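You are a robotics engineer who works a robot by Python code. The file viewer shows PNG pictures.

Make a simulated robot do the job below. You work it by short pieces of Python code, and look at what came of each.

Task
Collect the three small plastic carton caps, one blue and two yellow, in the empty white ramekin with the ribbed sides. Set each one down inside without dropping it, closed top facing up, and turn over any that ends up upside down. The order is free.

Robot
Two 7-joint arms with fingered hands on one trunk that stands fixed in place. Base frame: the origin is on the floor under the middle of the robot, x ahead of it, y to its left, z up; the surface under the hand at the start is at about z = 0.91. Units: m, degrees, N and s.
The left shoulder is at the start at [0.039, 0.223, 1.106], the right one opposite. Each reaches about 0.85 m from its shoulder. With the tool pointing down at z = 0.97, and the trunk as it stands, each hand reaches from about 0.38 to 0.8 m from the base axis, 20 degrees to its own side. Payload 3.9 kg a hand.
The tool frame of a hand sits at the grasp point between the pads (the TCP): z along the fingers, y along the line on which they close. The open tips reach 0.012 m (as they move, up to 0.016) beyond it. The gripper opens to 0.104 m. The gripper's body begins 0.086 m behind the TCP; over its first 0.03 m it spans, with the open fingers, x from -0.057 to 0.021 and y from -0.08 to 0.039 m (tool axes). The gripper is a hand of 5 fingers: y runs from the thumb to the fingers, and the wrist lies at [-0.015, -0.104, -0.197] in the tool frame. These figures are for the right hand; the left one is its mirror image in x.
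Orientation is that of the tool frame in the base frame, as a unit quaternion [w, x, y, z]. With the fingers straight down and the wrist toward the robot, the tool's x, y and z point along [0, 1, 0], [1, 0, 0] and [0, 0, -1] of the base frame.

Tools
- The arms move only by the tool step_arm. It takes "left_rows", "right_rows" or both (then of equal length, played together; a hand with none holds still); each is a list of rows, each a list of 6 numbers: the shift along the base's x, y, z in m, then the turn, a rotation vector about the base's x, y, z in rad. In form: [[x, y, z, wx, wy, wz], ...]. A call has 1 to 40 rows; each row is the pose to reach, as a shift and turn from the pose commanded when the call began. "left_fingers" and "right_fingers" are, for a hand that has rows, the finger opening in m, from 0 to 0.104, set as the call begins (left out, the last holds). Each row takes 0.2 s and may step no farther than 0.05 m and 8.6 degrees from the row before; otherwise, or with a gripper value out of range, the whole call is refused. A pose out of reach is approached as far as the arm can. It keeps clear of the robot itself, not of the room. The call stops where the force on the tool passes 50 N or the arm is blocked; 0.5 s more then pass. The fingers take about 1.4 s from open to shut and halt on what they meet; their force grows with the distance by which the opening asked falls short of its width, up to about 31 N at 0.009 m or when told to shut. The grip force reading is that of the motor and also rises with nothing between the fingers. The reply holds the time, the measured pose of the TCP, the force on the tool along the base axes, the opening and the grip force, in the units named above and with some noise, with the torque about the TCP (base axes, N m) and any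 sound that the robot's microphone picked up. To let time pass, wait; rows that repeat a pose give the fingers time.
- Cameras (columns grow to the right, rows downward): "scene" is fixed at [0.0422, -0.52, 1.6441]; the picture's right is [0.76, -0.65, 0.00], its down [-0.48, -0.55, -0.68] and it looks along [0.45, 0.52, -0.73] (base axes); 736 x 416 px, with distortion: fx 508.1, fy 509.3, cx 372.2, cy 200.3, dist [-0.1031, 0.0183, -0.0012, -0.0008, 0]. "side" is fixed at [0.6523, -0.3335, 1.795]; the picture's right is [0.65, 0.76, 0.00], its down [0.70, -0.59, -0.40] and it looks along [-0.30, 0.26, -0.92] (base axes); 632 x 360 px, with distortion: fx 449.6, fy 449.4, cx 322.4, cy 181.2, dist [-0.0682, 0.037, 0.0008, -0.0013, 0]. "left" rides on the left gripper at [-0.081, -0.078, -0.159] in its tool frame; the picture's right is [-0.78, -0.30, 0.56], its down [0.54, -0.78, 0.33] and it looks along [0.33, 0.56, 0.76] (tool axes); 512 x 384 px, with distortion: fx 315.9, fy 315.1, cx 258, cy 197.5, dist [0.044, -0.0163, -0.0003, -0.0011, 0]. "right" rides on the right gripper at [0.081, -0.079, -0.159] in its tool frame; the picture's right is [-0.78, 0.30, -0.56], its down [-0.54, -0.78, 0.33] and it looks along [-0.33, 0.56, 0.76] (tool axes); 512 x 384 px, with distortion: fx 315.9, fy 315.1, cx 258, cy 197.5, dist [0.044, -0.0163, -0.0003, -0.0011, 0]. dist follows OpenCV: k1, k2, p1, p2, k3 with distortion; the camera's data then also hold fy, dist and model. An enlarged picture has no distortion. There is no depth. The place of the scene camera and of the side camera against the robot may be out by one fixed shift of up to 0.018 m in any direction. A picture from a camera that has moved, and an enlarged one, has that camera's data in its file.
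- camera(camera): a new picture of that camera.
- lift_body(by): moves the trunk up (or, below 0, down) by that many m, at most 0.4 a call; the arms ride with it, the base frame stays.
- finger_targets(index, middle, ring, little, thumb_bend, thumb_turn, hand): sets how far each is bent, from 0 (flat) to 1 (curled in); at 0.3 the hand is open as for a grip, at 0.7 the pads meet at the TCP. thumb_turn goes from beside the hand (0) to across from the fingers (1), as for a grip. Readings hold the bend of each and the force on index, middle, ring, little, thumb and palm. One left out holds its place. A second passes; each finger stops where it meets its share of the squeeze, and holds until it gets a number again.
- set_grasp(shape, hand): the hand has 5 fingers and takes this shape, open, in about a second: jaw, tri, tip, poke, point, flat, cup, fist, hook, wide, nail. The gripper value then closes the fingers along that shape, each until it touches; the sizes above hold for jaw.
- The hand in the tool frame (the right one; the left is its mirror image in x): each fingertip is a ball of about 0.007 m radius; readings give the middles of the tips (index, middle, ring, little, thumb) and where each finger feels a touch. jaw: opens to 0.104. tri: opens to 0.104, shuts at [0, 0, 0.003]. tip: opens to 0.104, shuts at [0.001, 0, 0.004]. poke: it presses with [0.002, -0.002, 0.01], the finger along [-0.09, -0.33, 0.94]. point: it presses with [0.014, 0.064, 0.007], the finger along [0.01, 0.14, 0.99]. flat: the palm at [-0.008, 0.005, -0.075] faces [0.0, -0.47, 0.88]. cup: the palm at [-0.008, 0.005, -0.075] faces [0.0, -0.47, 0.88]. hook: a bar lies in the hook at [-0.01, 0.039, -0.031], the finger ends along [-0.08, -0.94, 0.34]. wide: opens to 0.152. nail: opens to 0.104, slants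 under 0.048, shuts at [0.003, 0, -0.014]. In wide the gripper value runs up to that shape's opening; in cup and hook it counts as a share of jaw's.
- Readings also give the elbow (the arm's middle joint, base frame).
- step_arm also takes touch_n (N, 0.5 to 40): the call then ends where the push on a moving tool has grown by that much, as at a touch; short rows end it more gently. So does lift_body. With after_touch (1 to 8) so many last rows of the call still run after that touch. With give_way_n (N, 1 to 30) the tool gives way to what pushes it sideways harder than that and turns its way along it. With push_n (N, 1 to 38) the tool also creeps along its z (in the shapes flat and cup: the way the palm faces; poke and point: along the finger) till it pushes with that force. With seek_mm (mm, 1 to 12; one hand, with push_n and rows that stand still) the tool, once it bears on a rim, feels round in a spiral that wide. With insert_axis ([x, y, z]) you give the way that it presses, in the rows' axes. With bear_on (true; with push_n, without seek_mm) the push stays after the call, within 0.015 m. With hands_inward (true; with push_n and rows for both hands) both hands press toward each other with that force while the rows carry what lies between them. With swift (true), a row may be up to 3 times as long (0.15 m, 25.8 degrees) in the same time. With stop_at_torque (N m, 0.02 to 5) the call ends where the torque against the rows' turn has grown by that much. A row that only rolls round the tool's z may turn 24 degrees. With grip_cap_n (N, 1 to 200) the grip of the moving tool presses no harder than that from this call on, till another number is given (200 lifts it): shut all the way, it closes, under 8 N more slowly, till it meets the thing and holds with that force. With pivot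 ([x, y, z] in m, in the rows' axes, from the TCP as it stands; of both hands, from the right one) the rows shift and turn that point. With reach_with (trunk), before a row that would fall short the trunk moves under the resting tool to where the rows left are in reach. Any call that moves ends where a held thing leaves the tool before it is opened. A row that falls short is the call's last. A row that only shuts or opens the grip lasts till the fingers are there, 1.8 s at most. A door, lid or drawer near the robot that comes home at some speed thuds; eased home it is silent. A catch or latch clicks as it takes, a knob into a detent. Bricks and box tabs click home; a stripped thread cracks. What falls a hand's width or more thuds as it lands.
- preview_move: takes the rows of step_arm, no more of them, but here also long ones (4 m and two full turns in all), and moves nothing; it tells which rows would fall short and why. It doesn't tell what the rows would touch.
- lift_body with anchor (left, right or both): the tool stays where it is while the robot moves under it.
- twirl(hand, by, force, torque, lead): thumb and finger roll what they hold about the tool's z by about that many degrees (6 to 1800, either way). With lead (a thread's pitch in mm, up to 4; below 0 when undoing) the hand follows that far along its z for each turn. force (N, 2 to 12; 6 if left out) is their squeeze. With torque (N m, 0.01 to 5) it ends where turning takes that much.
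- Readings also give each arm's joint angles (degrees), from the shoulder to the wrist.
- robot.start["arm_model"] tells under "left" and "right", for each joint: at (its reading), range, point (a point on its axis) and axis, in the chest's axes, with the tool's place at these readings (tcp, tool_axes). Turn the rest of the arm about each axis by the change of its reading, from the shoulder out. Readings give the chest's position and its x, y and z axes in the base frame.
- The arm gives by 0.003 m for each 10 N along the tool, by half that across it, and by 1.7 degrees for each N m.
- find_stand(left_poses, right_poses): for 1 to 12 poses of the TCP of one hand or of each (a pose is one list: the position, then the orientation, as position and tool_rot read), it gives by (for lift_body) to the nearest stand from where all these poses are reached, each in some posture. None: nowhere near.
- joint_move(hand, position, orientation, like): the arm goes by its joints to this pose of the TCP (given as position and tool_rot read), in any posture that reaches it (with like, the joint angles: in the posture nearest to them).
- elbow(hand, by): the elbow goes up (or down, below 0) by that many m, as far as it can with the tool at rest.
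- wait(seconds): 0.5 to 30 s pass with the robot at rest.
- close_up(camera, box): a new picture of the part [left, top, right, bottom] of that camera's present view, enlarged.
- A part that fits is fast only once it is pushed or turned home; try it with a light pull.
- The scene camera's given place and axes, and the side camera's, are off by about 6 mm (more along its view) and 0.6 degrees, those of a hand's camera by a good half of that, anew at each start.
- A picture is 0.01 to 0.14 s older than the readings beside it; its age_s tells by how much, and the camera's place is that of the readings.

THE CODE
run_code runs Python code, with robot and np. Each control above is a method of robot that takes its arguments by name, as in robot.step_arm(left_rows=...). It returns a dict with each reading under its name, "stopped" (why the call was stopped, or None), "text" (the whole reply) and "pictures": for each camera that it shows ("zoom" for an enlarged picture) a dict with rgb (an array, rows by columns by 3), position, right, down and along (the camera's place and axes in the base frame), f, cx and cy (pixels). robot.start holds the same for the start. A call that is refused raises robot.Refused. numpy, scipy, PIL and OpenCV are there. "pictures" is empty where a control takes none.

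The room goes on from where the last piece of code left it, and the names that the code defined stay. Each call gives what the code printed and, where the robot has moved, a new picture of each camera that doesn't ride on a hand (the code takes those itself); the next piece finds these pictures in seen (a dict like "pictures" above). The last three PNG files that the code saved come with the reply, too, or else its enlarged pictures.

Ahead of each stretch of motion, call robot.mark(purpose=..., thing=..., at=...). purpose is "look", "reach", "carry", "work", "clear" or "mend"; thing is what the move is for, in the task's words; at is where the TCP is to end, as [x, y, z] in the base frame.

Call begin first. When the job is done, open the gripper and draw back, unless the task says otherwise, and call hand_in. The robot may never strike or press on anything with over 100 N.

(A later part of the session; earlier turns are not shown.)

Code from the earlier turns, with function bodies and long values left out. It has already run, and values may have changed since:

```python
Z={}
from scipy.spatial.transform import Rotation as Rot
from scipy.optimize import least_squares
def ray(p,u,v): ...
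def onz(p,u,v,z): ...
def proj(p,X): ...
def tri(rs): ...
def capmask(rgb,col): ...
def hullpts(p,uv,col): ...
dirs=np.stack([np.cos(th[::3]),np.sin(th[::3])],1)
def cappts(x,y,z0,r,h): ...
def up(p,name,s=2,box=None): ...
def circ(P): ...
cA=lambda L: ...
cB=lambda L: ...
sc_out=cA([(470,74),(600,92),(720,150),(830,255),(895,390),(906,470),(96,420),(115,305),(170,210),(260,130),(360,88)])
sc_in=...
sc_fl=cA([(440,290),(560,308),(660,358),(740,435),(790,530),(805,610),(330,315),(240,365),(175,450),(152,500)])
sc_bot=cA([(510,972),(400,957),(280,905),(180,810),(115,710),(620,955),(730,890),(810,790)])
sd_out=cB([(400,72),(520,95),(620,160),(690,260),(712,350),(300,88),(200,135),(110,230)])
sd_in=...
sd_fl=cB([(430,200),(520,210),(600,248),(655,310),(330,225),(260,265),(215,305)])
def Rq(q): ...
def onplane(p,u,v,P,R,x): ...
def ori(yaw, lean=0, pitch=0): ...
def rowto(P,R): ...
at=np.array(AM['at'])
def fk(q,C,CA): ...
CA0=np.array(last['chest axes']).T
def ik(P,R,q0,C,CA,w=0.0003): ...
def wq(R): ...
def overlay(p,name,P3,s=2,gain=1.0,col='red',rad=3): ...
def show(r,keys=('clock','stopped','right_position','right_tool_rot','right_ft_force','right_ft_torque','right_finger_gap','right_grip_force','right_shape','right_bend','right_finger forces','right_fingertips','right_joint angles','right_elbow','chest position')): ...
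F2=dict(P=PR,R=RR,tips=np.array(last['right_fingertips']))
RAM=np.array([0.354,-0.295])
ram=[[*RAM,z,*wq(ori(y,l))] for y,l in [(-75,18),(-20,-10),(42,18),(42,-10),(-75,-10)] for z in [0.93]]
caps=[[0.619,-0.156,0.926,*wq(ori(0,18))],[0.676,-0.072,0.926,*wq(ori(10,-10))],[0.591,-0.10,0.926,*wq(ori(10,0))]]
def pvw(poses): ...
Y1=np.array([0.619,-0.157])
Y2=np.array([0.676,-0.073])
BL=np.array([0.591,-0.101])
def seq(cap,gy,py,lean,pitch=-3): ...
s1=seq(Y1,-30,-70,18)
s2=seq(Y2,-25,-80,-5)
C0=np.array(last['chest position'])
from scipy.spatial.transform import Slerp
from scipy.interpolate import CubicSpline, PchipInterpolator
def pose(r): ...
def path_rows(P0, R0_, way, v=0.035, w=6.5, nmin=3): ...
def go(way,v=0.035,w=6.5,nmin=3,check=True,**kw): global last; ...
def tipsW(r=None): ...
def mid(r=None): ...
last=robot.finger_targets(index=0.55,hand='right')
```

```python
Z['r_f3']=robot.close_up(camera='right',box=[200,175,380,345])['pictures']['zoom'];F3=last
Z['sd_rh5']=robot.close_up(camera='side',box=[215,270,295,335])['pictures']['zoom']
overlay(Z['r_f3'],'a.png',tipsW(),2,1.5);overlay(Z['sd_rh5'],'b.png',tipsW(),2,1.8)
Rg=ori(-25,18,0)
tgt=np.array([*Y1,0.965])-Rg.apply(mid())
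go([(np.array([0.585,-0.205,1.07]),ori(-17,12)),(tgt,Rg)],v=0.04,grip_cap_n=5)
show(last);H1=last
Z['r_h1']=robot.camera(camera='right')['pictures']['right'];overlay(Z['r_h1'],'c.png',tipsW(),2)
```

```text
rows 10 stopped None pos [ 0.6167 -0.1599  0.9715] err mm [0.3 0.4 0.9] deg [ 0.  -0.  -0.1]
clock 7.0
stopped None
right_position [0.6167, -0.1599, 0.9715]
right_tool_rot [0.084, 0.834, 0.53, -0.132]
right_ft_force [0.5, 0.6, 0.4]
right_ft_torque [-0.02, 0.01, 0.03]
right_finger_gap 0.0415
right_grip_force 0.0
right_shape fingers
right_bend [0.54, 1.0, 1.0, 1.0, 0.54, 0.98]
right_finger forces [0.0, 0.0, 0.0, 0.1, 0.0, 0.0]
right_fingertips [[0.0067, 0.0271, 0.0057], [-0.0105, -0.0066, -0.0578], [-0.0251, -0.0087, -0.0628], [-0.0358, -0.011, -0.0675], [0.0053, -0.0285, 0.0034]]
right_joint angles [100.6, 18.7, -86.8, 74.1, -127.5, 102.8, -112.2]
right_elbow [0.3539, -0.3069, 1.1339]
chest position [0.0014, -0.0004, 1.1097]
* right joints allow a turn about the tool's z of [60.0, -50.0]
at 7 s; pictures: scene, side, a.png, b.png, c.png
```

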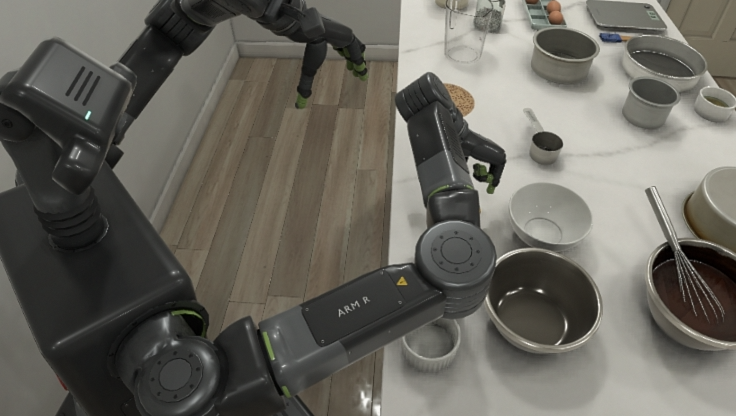

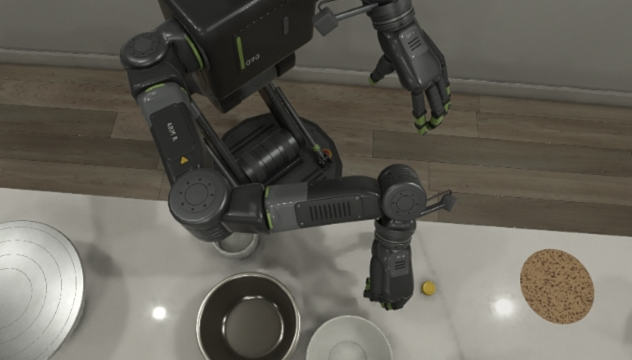

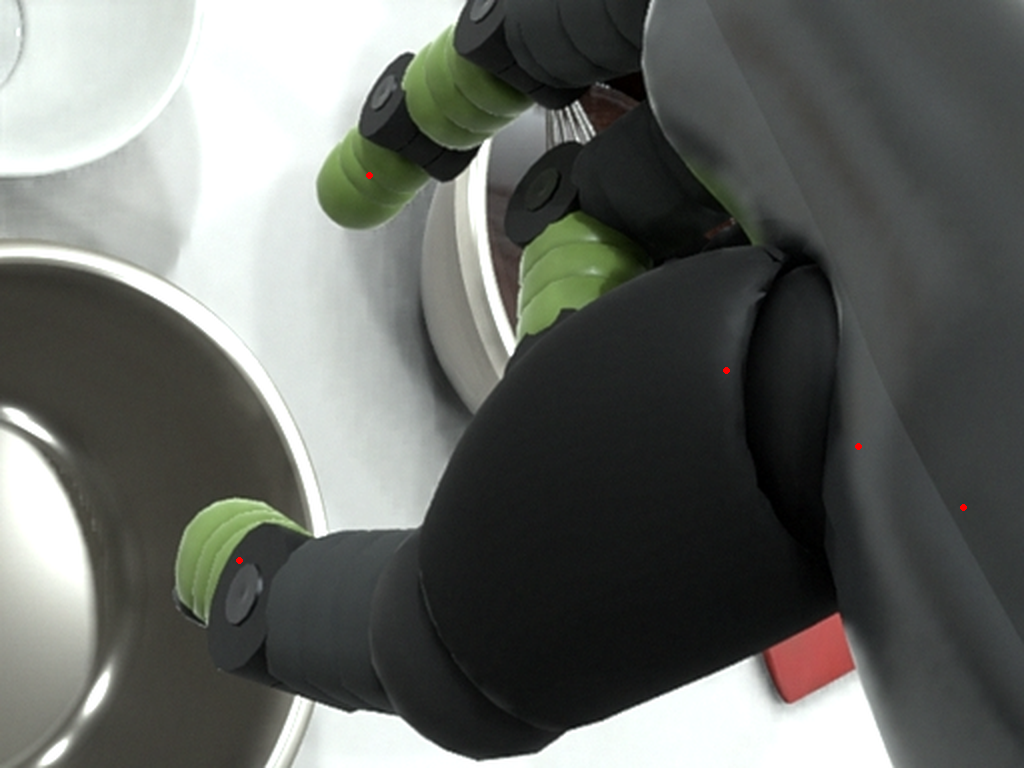

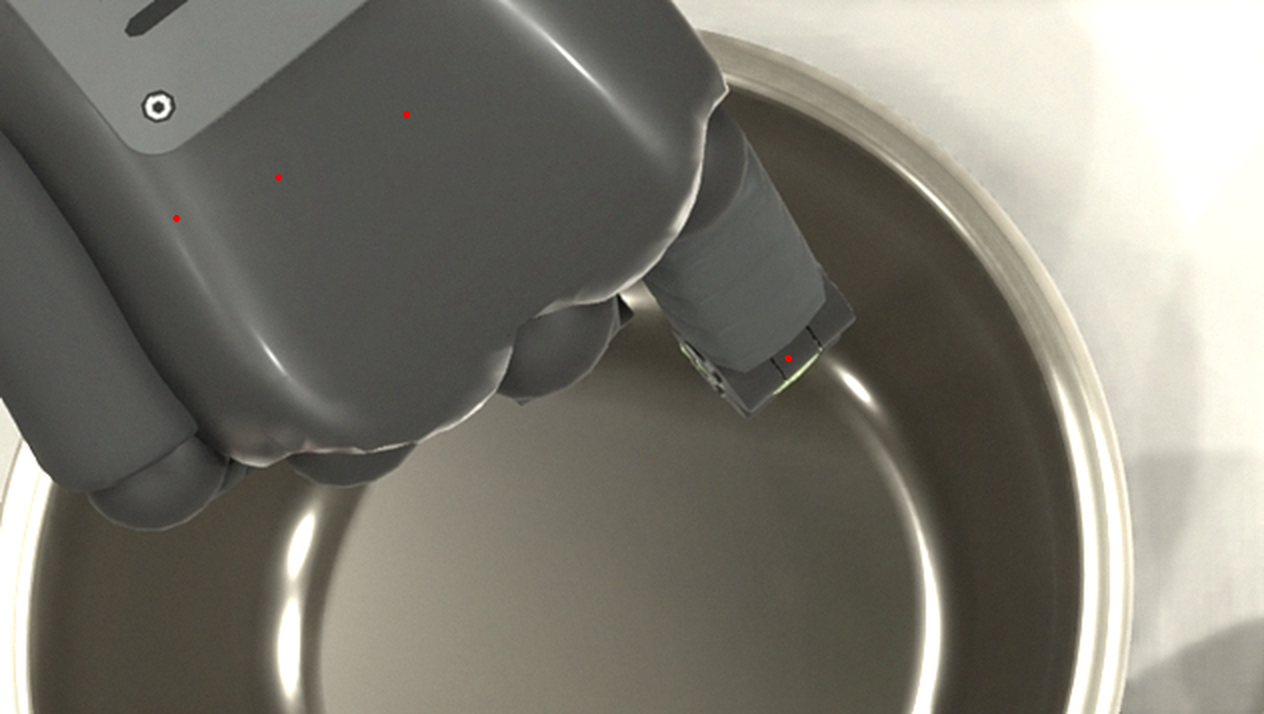

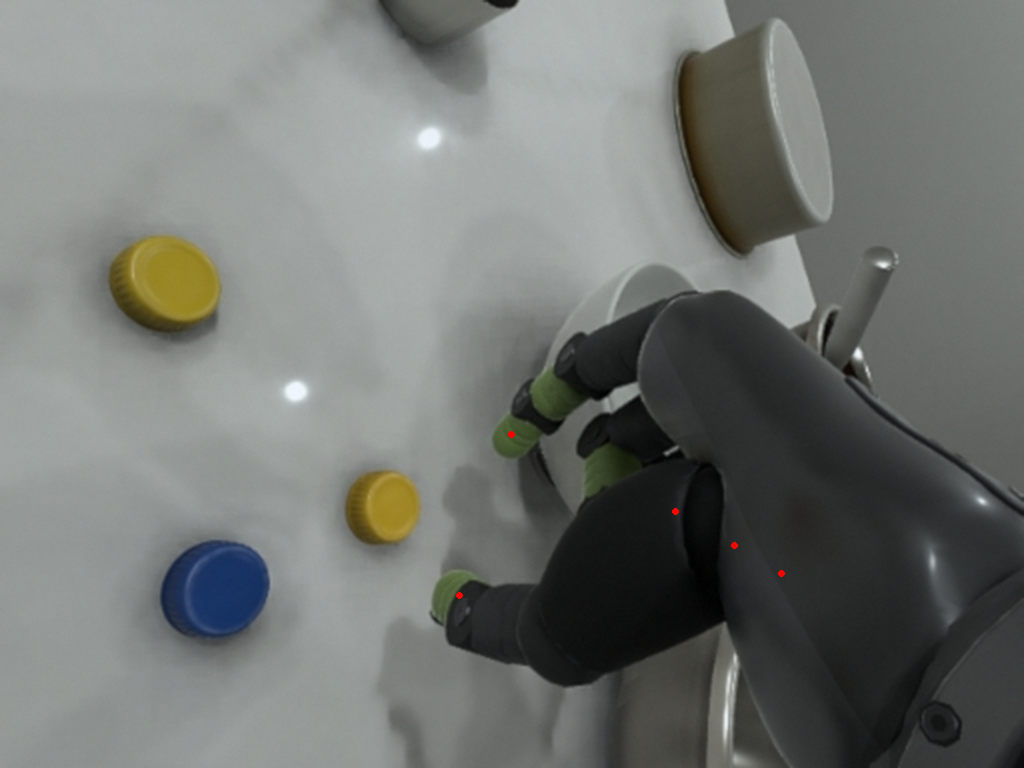

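```python
Z['sc_h1']=robot.close_up(camera='scene',box=[445,125,530,220])['pictures']['zoom'];overlay(Z['sc_h1'],'a.png',tipsW(),2,1.6)
Z['r_h1f']=robot.close_up(camera='right',box=[160,160,330,345])['pictures']['zoom'];overlay(Z['r_h1f'],'b.png',tipsW(),3,1.4)
Z['r_h1c']=robot.close_up(camera='right',box=[40,105,230,330])['pictures']['zoom']
Z['l_h1']=robot.camera(camera='left')['pictures']['left'];overlay(Z['l_h1'],'c.png',tipsW(),2)
Z['sd_h1']=robot.close_up(camera='side',box=[345,255,445,325])['pictures']['zoom']
```

```text
at 7 s; pictures: a.png, b.png, c.png
```

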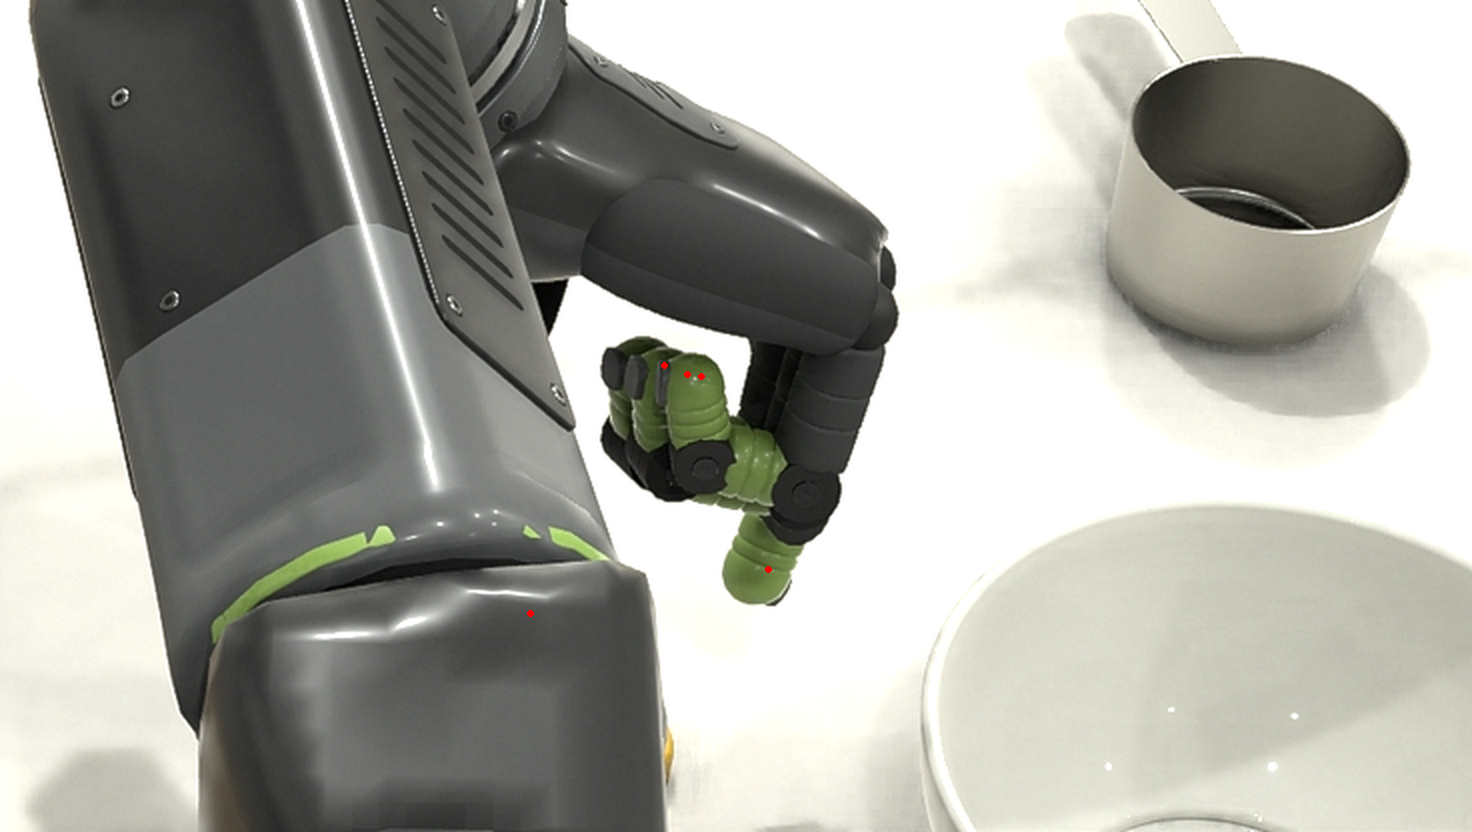

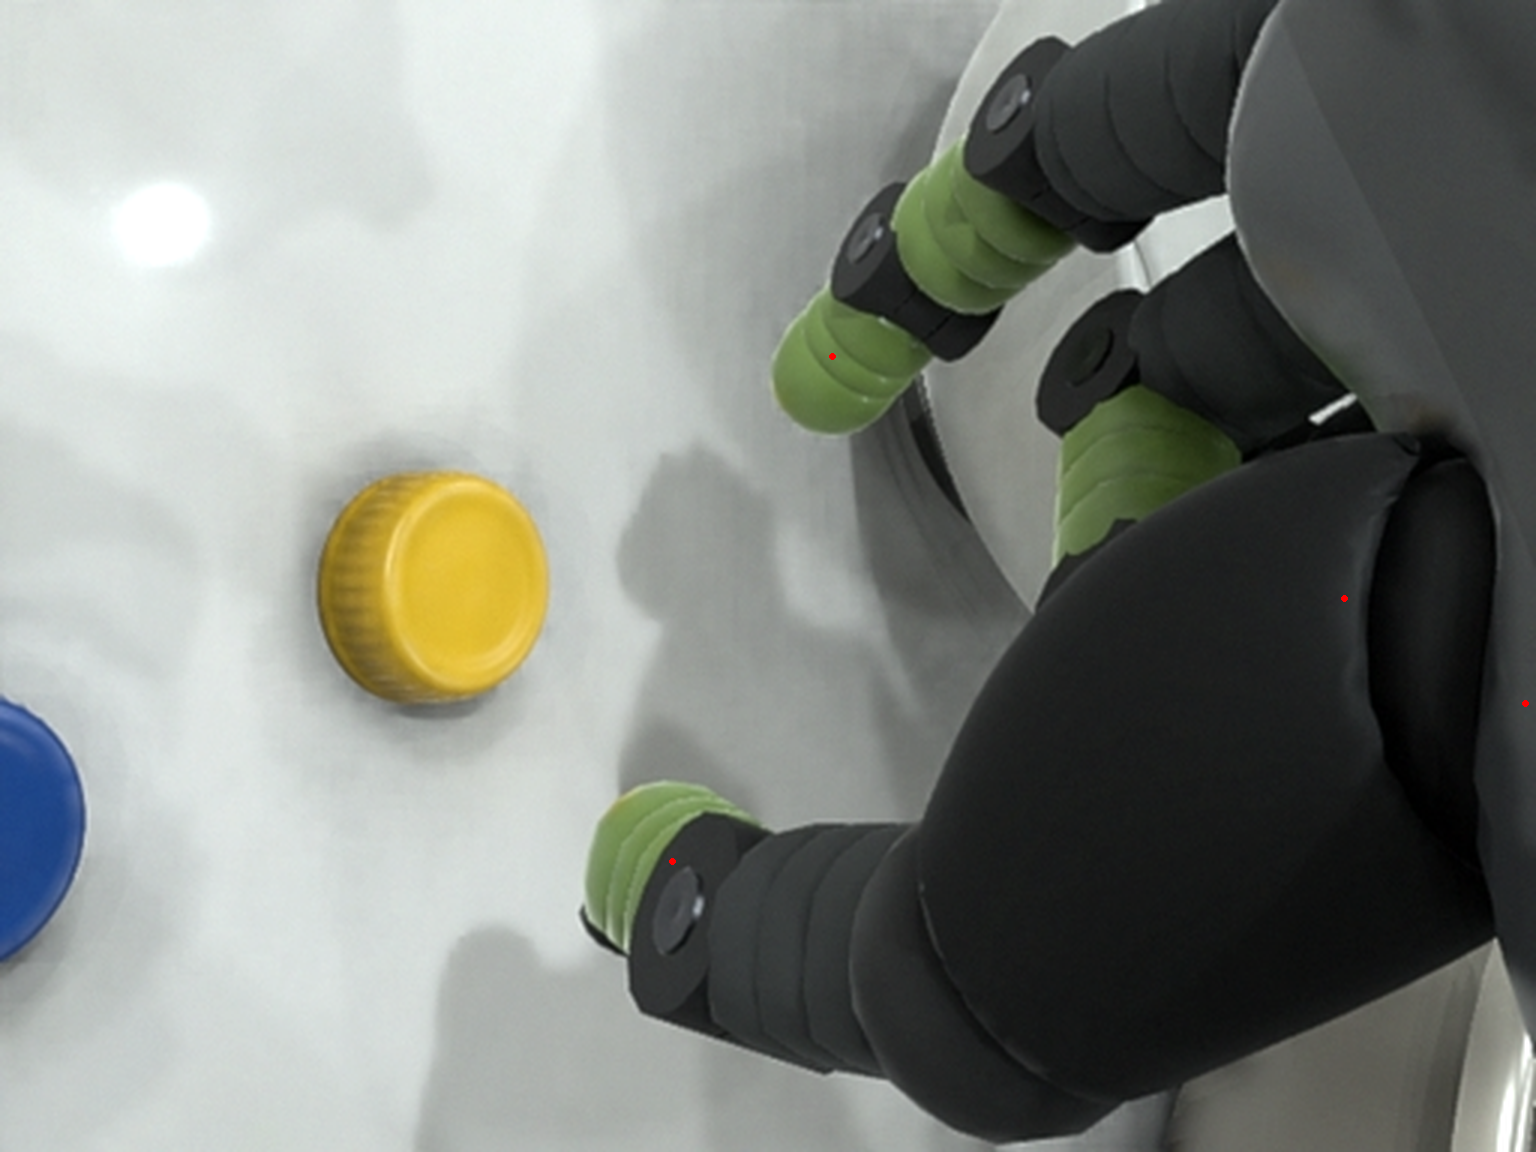

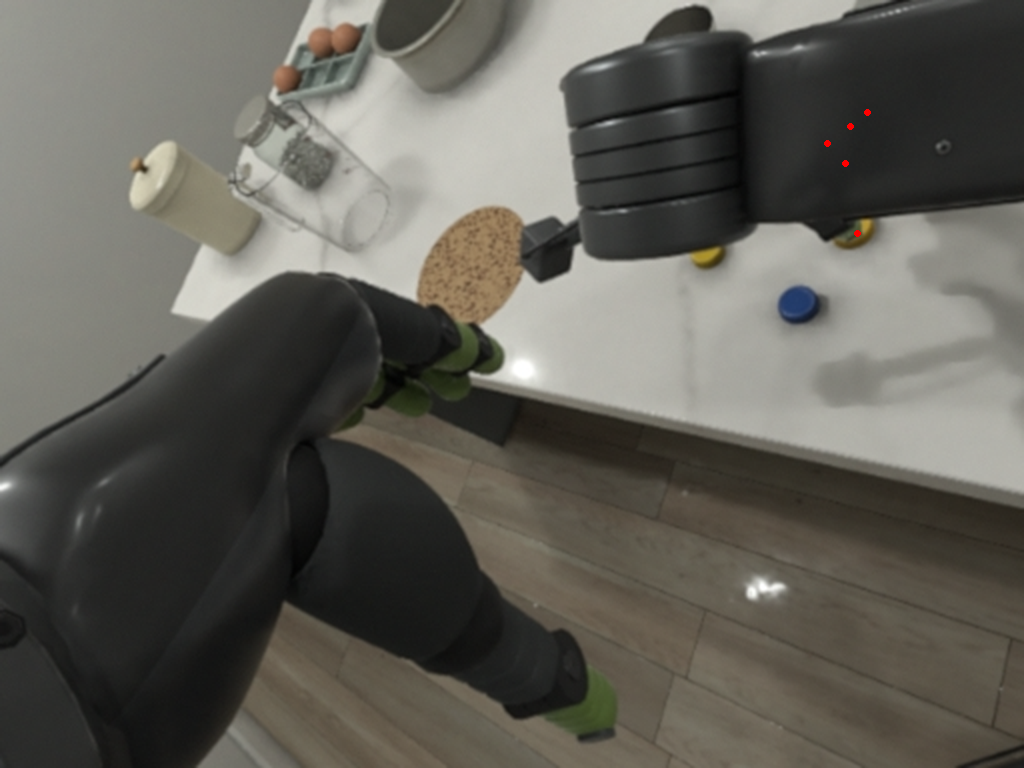

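```python
CAMS=['scene','side','left','right']
def corr(p,e):
    A=np.stack([p['right'],p['down'],p['along']],1);U,_,Vt=np.linalg.svd(A);A=U@Vt
    q={k:v for k,v in p.items()};q['position']=np.array(p['position'])+A@e[:3]
    B=A@Rot.from_rotvec(e[3:]).as_matrix();q['right'],q['down'],q['along']=B.T
    return q
def camof(k): return {'sc':'scene','sd':'side','l':'left','r':'right'}[k.split('_')[0]]
CAPN=['y1','y2','blue'];cap0={'y1':Y1,'y2':Y2,'blue':BL}
SIL=[]
def addsil(key,name,P=None):
    P=[*cap0[name],0.918] if P is None else P
    uv=proj(Z[key],P)[0];C=hullpts(Z[key],uv,'b' if name=='blue' else 'y');SIL.append((key,name,(C@dirs.T).max(0)+0.3))
for key in ['sc_caps','sd_caps','l_caps','r_h1c']:
    for n in CAPN: addsil(key,n)
for n in ['y1','y2']: addsil('r_caps',n)
addsil('r_h1f','y1')
un=lambda uv,s:(np.array(uv)+.5)/s-.5
PT=[('r_h1f',tipsW(H1)[0],un((833,374),3),0.0004),('r_h1f',tipsW(H1)[4],un((660,857),3),0.001),
    ('sc_h1',tipsW(H1)[0],un((755,572),2),0.0005),('sc_h1',tipsW(H1)[3],un((695,381),2),0.0007),
    ('sd_rh4',F2['R']@F2['tips'][0]+F2['P'],un((822,425),2),0.0012)]
CIR=[('sc_ram','in',sc_in),('sc_ram','out',sc_out),('sc_ram','fl',sc_fl),('sc_ram','bot',sc_bot),('sd_ram','in',sd_in),('sd_ram','out',sd_out),('sd_ram','fl',sd_fl)]
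def unpack(x):
    E={c:x[6*i:6*i+6] for i,c in enumerate(CAMS)}
    caps={n:x[24+2*i:26+2*i] for i,n in enumerate(CAPN)}
    zt,cr,ch,rx,ry,zr,Rr,tr,zf,Rf,Rb=x[30:41]
    return E,caps,zt,cr,ch,np.array([rx,ry]),zr,Rr,tr,zf,Rf,Rb
EXTRA=[]
def res(x,verbose=False):
    E,caps,zt,cr,ch,rc,zr,Rr,tr,zf,Rf,Rb=unpack(x);out=[]
    for c in CAMS:
        sp,sa=(0.008,0.007) if c in('scene','side') else (0.0025,0.005)
        out+=[E[c][:3]/sp,E[c][3:]/sa]
    for key,n,s in SIL:
        p=corr(Z[key],E[camof(key)]);d=(np.array([*caps[n],zt])-p['position'])@p['along']
        e=((proj(p,cappts(*caps[n],zt,cr,ch))@dirs.T).max(0)-s)*d/p['f'];out.append(e/0.0012)
        if verbose: print(key,n,(np.abs(e).max()*1000).round(2))
    for key,X,uv,sg in PT:
        p=corr(Z[key],E[camof(key)]);d=(X-p['position'])@p['along'];e=(proj(p,X)[0]-uv)*d/p['f'];out.append(e/sg)
        if verbose: print(key,(e*1000).round(2))
    for key,kind,L in CIR:
        p=corr(Z[key],E[camof(key)]);e=[]
        for uv in L:
            z={'in':zr,'out':zr,'fl':zf,'bot':zt+0.0015}[kind];X=onz(p,*uv,z);dv=X[:2]-rc;rr=np.linalg.norm(dv)
            if kind in('in','out'):
                o,d=ray(p,*uv);k=np.sqrt(1+((d[:2]@dv/rr)/d[2])**2);e.append(rr-(Rr+(tr*k if kind=='out' else -tr*k)))
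            else: e.append(rr-(Rf if kind=='fl' else Rb))
        out.append(np.array(e)/0.001)
        if verbose: print(key,kind,(np.abs(e).max()*1000).round(2))
    for f in EXTRA: out.append(np.atleast_1d(f(x)))
    out.append([(zt-0.91)/0.005])
    return np.concatenate(out)
x0=np.r_[np.zeros(24),Y1,Y2,BL,0.911,0.013,0.0107,0.352,-0.297,0.955,0.0425,0.002,0.917,0.038,0.042]
def solve(verbose=True):
    global X,E,CAP,ZT,RC
    s=least_squares(res,x0 if 'X' not in globals() else X,x_scale=0.001);X=s.x
    if verbose: res(X,True)
    sd=np.sqrt(np.diag(np.linalg.inv(s.jac.T@s.jac)))
    u=unpack(X);E,CAP,ZT,RC=u[0],u[1],u[2],u[5]
    for c in CAMS: print(c,(E[c][:3]*1000).round(1),np.degrees(E[c][3:]).round(2))
    print(CAP);print('zt,cr,ch,rx,ry,zr,Rr,tr,zf,Rf,Rb',X[30:]);print('sd mm',(sd[24:]*1000).round(1))
solve()
```

```text
sc_caps y1 0.51
sc_caps y2 0.26
sc_caps blue 0.74
sd_caps y1 0.43
sd_caps y2 0.35
sd_caps blue 0.26
l_caps y1 0.39
l_caps y2 0.48
l_caps blue 0.34
r_h1c y1 0.36
r_h1c y2 0.53
r_h1c blue 0.47
r_caps y1 0.34
r_caps y2 0.37
r_h1f y1 0.35
r_h1f [-0.13 -0.3 ]
r_h1f [1.52 0.4 ]
sc_h1 [-0.06  0.12]
sc_h1 [-0.99 -0.26]
sd_rh4 [-0.78 -0.35]
sc_ram in 0.74
sc_ram out 0.48
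sc_ram fl 0.6
sc_ram bot 0.78
sd_ram in 0.67
sd_ram out 0.57
sd_ram fl 0.57
scene [-5.  -2.   8.9] [-0.02  0.57  0.24]
side [ 1.8 -0.1  1.1] [-0.37  0.47 -0.17]
left [ 1.3  2.2 -1.8] [-0.18  0.17  0.12]
right [-0.2 -1.1 -6. ] [0.22 0.09 0.  ]
{'y1': array([ 0.6212, -0.1562]), 'y2': array([ 0.6776, -0.0716]), 'blue': array([ 0.593 , -0.0996])}
zt,cr,ch,rx,ry,zr,Rr,tr,zf,Rf,Rb [ 0.9084  0.013   0.0108  0.3551 -0.2953  0.9522  0.0427  0.0024  0.916   0.0382  0.0427]
sd mm [0.4 0.5 0.5 0.6 0.4 0.5 0.6 0.1 0.6 1.3 1.1 1.6 0.3 0.2 2.3 0.6 0.8]
at 7 s; pictures: none, as the robot has not moved
```

```python
import inspect
_res=res
def res(x,verbose=False):
    r=_res(x,verbose)
    for i in range(4): r[6*i+2]*=0.5
    return r
solve(False)
P,R=pose(H1);Rm=R.as_matrix();p=corr(Z['r_h1f'],E['right'])
for n,uv,xs in [('ix dip',(866,235),[0.016,0.018]),('ix pip',(1008,101),[0.018,0.020]),('m pip',(1092,352),[-0.001]),('th ip',(678,910),[0.014,0.016,0.018,0.020]),('th mcp',(985,985),[0.006,0.009,0.012]),('th tip',(660,857),[0.0053])]:
    for x in xs: print(n,onplane(p,*un(uv,3),P,Rm,x))
ps=corr(Z['sc_h1'],E['scene'])
for n,uv,x in [('l pip',(805,493),-0.053),('l dip',(703,467),-0.047)]: print(n,onplane(ps,*un(uv,2),P,Rm,x))
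Z['l_h1z']=robot.close_up(camera='left',box=[385,85,455,140])['pictures']['zoom'];overlay(corr(Z['l_h1z'],E['left']),'a.png',tipsW(),2,1.5)
print(p['f']*3)
```

```text
scene [-4.6 -1.1  8.1] [0.05 0.53 0.27]
side [ 1.8 -0.4 -0.2] [-0.35  0.46 -0.19]
left [ 1.   2.3 -3.5] [-0.22  0.1   0.13]
right [-0.3 -1.2 -6.9] [ 0.21  0.14 -0.01]
{'y1': array([ 0.6212, -0.156 ]), 'y2': array([ 0.6776, -0.0711]), 'blue': array([ 0.5929, -0.0993])}
zt,cr,ch,rx,ry,zr,Rr,tr,zf,Rf,Rb [ 0.9084  0.0131  0.0108  0.3546 -0.2953  0.9523  0.0427  0.0024  0.9162  0.0382  0.0426]
sd mm [0.4 0.5 0.5 0.6 0.5 0.6 0.6 0.1 0.6 1.5 1.1 1.6 0.3 0.2 2.3 0.6 0.8]
ix dip [ 0.016   0.0328 -0.0108]
ix dip [ 0.018   0.0295 -0.0152]
ix pip [ 0.018   0.0373 -0.0349]
ix pip [ 0.02    0.0338 -0.0388]
m pip [-0.001   0.0214 -0.0313]
th ip [ 0.014  -0.0389 -0.0182]
th ip [ 0.016  -0.0401 -0.0223]
th ip [ 0.018  -0.0413 -0.0264]
th ip [ 0.02   -0.0425 -0.0305]
th mcp [ 0.006  -0.0432 -0.0505]
th mcp [ 0.009  -0.0446 -0.0548]
th mcp [ 0.012  -0.0461 -0.0591]
th tip [ 0.0053 -0.0279  0.007 ]
l pip [-0.053   0.0055 -0.0471]
l dip [-0.047  -0.0135 -0.0541]
1975.5
at 7 s; pictures: a.png
```

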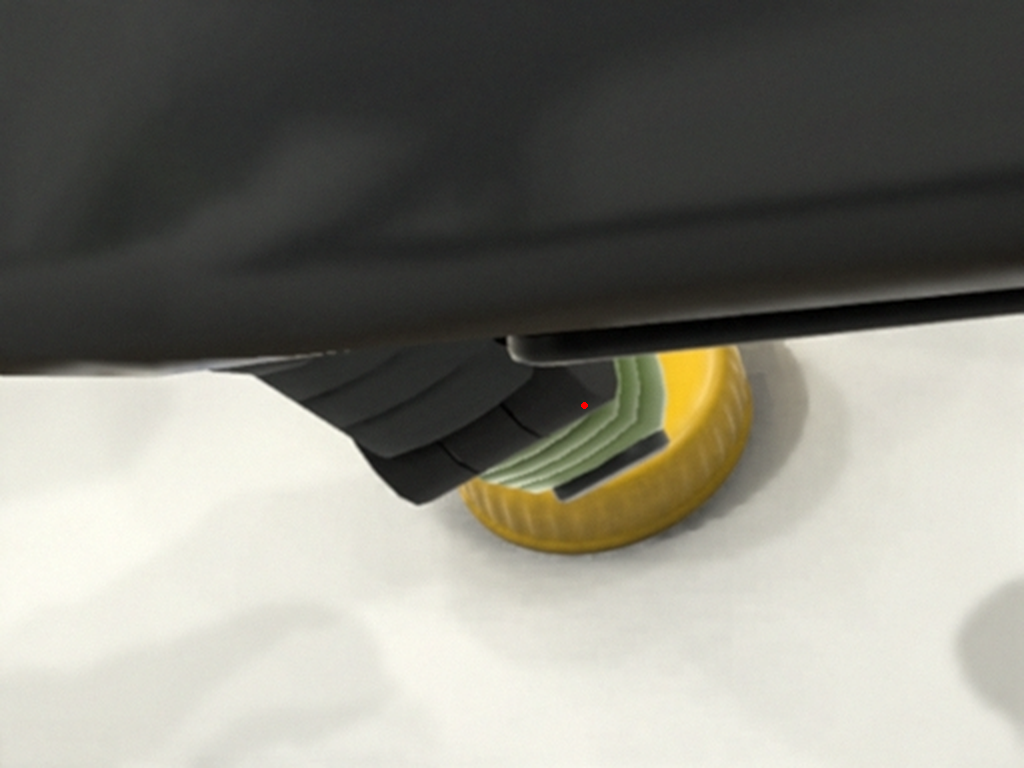

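```python
r=robot.set_grasp(shape='poke',hand='right');show(r,('right_bend','right_fingertips','right_finger forces'))
last=robot.finger_targets(thumb_bend=0.40,thumb_turn=0.98,middle=1.0,ring=1.0,little=1.0,hand='right');show(last);H2=last
Z['sc_h2']=robot.close_up(camera='scene',box=[455,140,520,210])['pictures']['zoom'];overlay(corr(Z['sc_h2'],E['scene']),'a.png',tipsW(),2,1.6)
Z['r_h2f']=robot.close_up(camera='right',box=[160,175,340,370])['pictures']['zoom'];overlay(corr(Z['r_h2f'],E['right']),'b.png',tipsW(),3,1.4)
```

```text
right_bend [0.67, 0.9, 0.92, 0.93, 1.0, 0.95]
right_fingertips [[0.0023, 0.0066, 0.0053], [-0.0091, -0.0039, -0.0422], [-0.0251, -0.0064, -0.0499], [-0.0392, -0.0079, -0.0573], [0.0096, 0.0019, -0.039]]
right_finger forces [0.1, 0.0, 0.0, 0.0, 0.0, 0.0]
* stopped None
* clock 8.6
* right_position [0.6166, -0.1601, 0.9715]
* right_tool_rot [0.084, 0.834, 0.53, -0.132]
* right_ft_force [-0.3, -0.6, 1.1]
* right_ft_torque [0.0, 0.01, -0.01]
* right_finger_gap 0.0
* right_grip_force 0.1
* right_shape poke
* right_joint angles [100.6, 18.8, -86.8, 74.1, -127.5, 102.9, -112.2]
* right_elbow [0.3535, -0.3095, 1.1341]
* chest position [0.0013, -0.0003, 1.1097]
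clock 9.9
stopped None
right_position [0.6167, -0.16, 0.9714]
right_tool_rot [0.084, 0.834, 0.53, -0.132]
right_ft_force [0.1, 0.1, -0.3]
right_ft_torque [0.01, 0.01, 0.01]
right_finger_gap 0.0185
right_grip_force 0.0
right_shape fingers
right_bend [0.7, 0.95, 0.97, 0.99, 1.0, 0.97]
right_finger forces [0.0, 0.0, 0.0, 0.0, 0.1, 0.0]
right_fingertips [[0.0015, 0.0017, 0.0042], [-0.0095, -0.0053, -0.0506], [-0.0246, -0.0077, -0.0581], [-0.0374, -0.0093, -0.065], [0.0081, -0.0057, -0.0282]]
right_joint angles [100.6, 18.7, -86.8, 74.1, -127.5, 102.9, -112.2]
right_elbow [0.3511, -0.3082, 1.1348]
chest position [0.0014, -0.0004, 1.1097]
* right_mean force [-0.08, 0.07, -0.12]
at 10 s; pictures: scene, side, a.png, b.png
```

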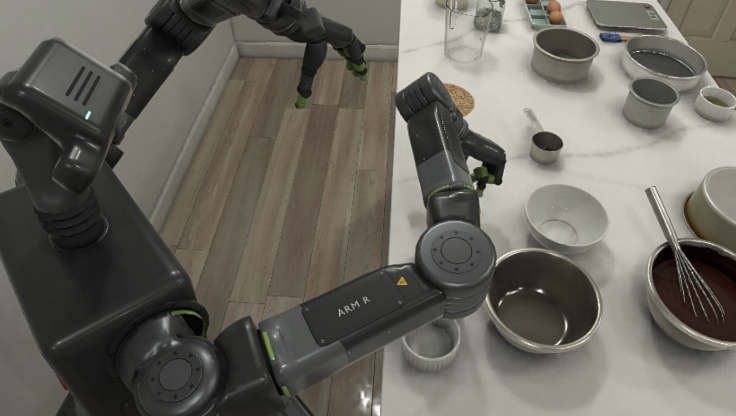

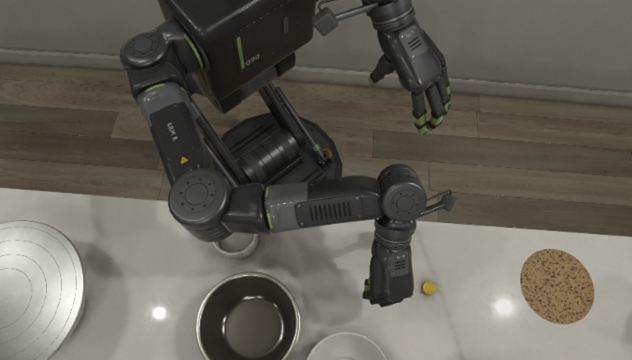

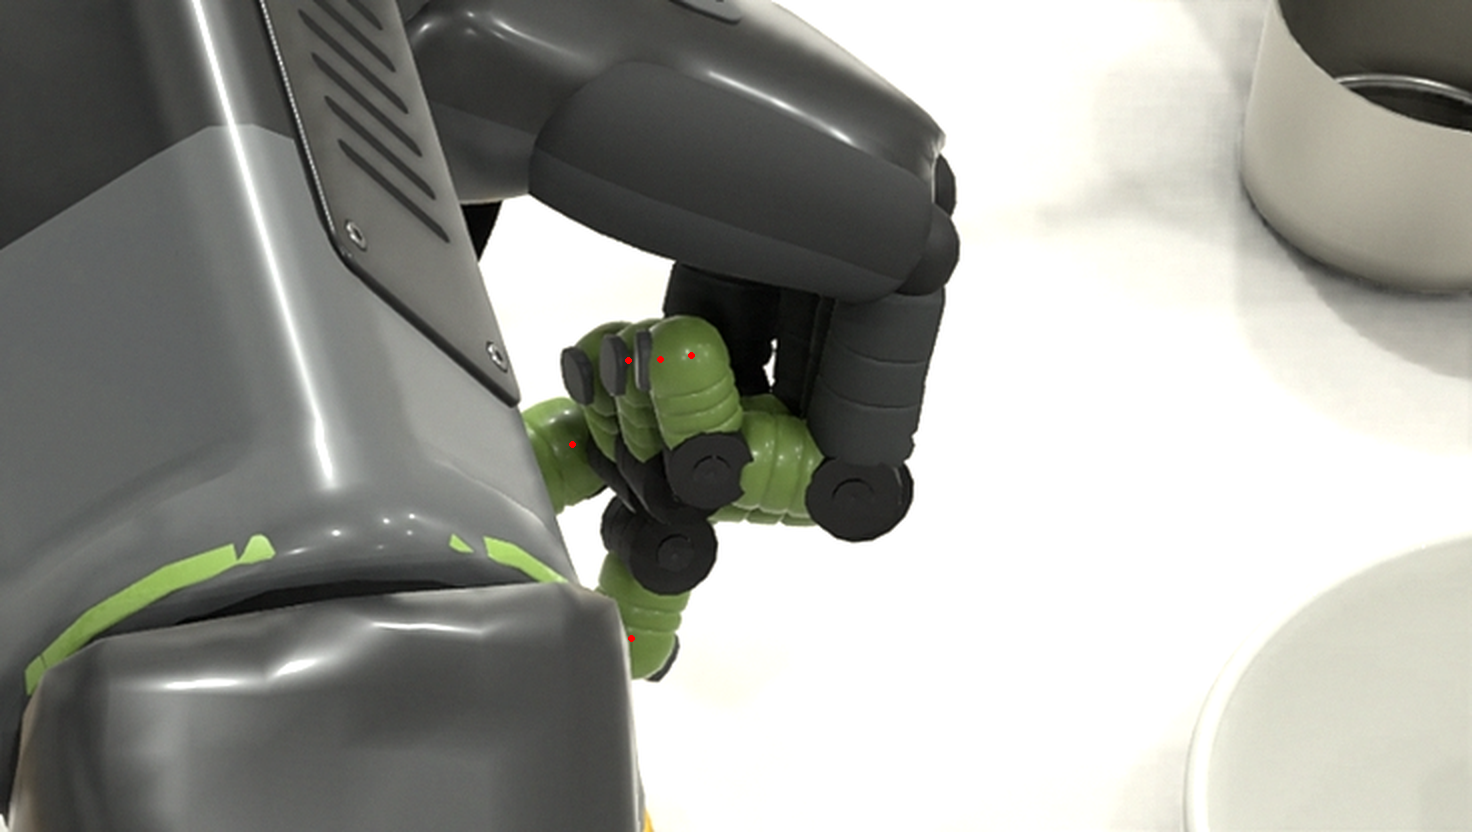

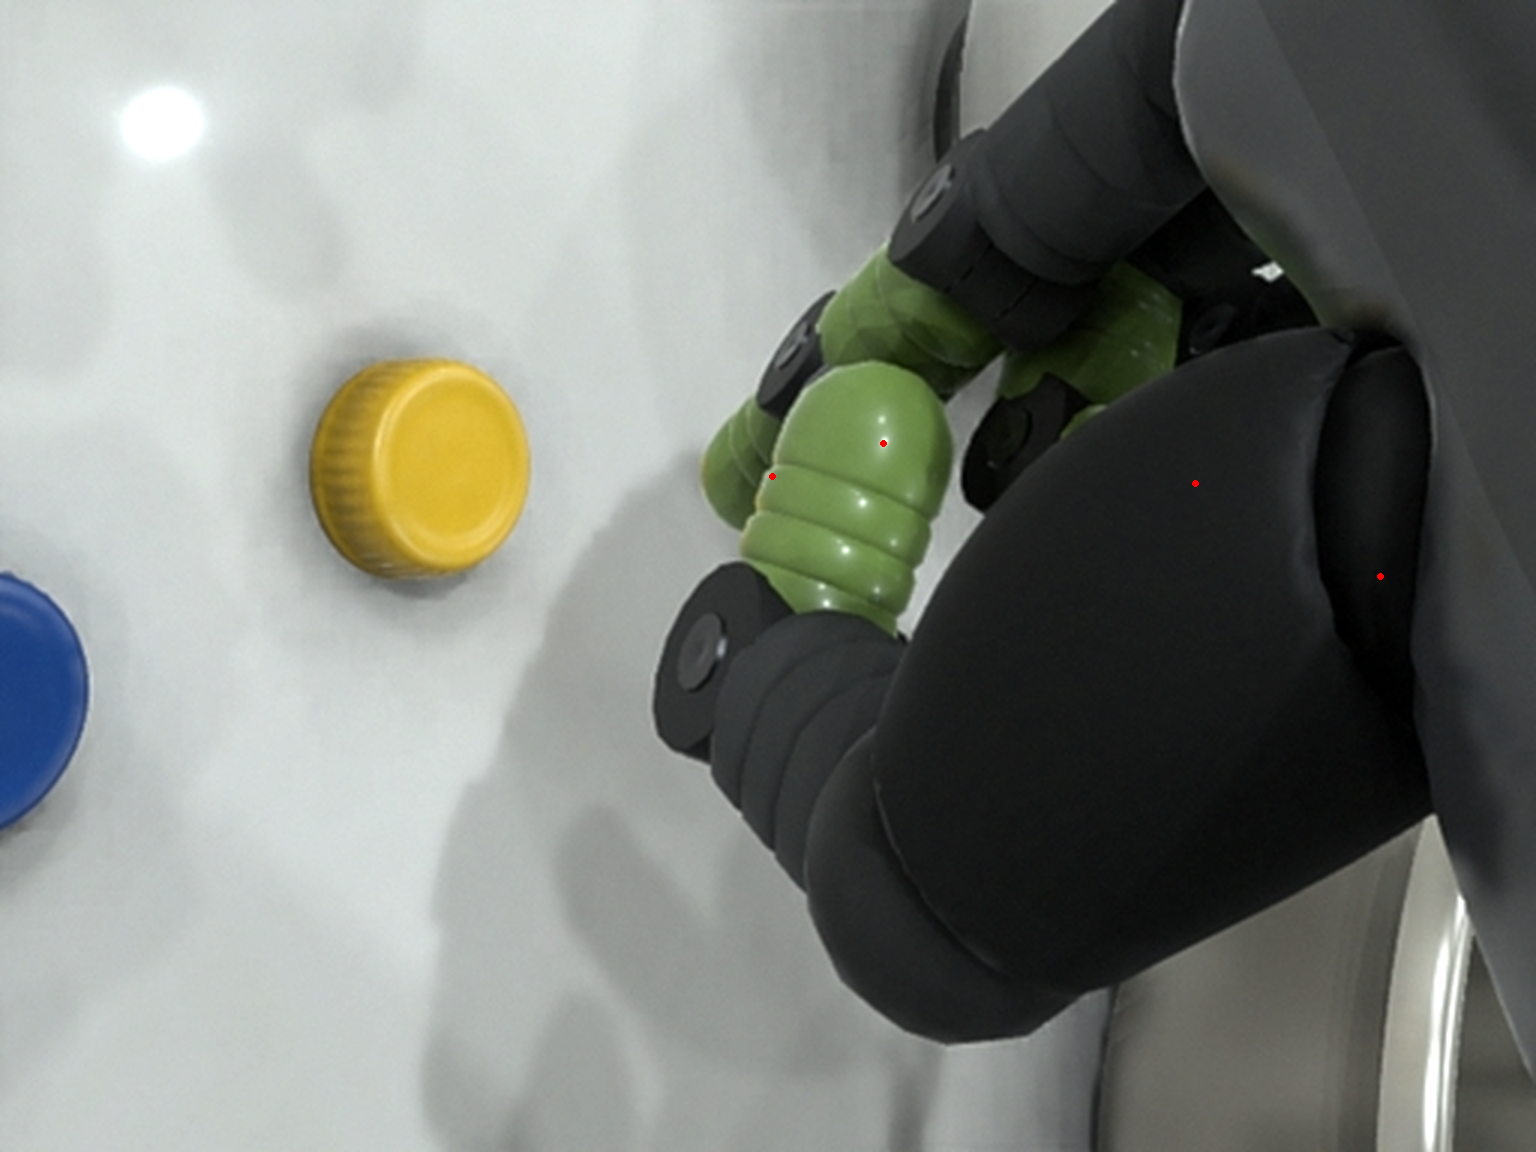

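```python
a=robot.close_up(camera='scene',box=[490,165,630,265])['pictures']['zoom'];Z['sc_bowl']=a;up(a,'a.png',2)
b=robot.close_up(camera='side',box=[290,270,430,360])['pictures']['zoom'];Z['sd_bowl']=b;up(b,'b.png',2)
up(robot.camera(camera='right')['pictures']['right'],'c.png',2)
print(r['text'][-600:]);print(last['text'][-300:])
```

```text
right_finger_gap: 0.0
right_grip_force: 0.1
right_shape: poke
right_bend: [0.67, 0.9, 0.92, 0.93, 1.0, 0.95]
right_finger forces: [0.1, 0.0, 0.0, 0.0, 0.0, 0.0]
right_fingertips: [[0.0023, 0.0066, 0.0053], [-0.0091, -0.0039, -0.0422], [-0.0251, -0.0064, -0.0499], [-0.0392, -0.0079, -0.0573], [0.0096, 0.0019, -0.039]]
right_joint angles: [100.6, 18.8, -86.8, 74.1, -127.5, 102.9, -112.2]
right_elbow: [0.3535, -0.3095, 1.1341]
trunk travel left (down, up): [-0.225, 0.166]
chest position: [0.0013, -0.0003, 1.1097]
chest axes: [[0.9947, 0.0, -0.1023], [0.0, 1.0, 0.0002], [0.1023, -0.0002, 0.9947]]
 -0.0057, -0.0282]]
right_joint angles: [100.6, 18.7, -86.8, 74.1, -127.5, 102.9, -112.2]
right_elbow: [0.3511, -0.3082, 1.1348]
trunk travel left (down, up): [-0.225, 0.166]
chest position: [0.0014, -0.0004, 1.1097]
chest axes: [[0.9947, 0.0, -0.1024], [0.0, 1.0, 0.0002], [0.1024, -0.0002, 0.9947]]
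at 10 s; pictures: a.png, b.png, c.png
```

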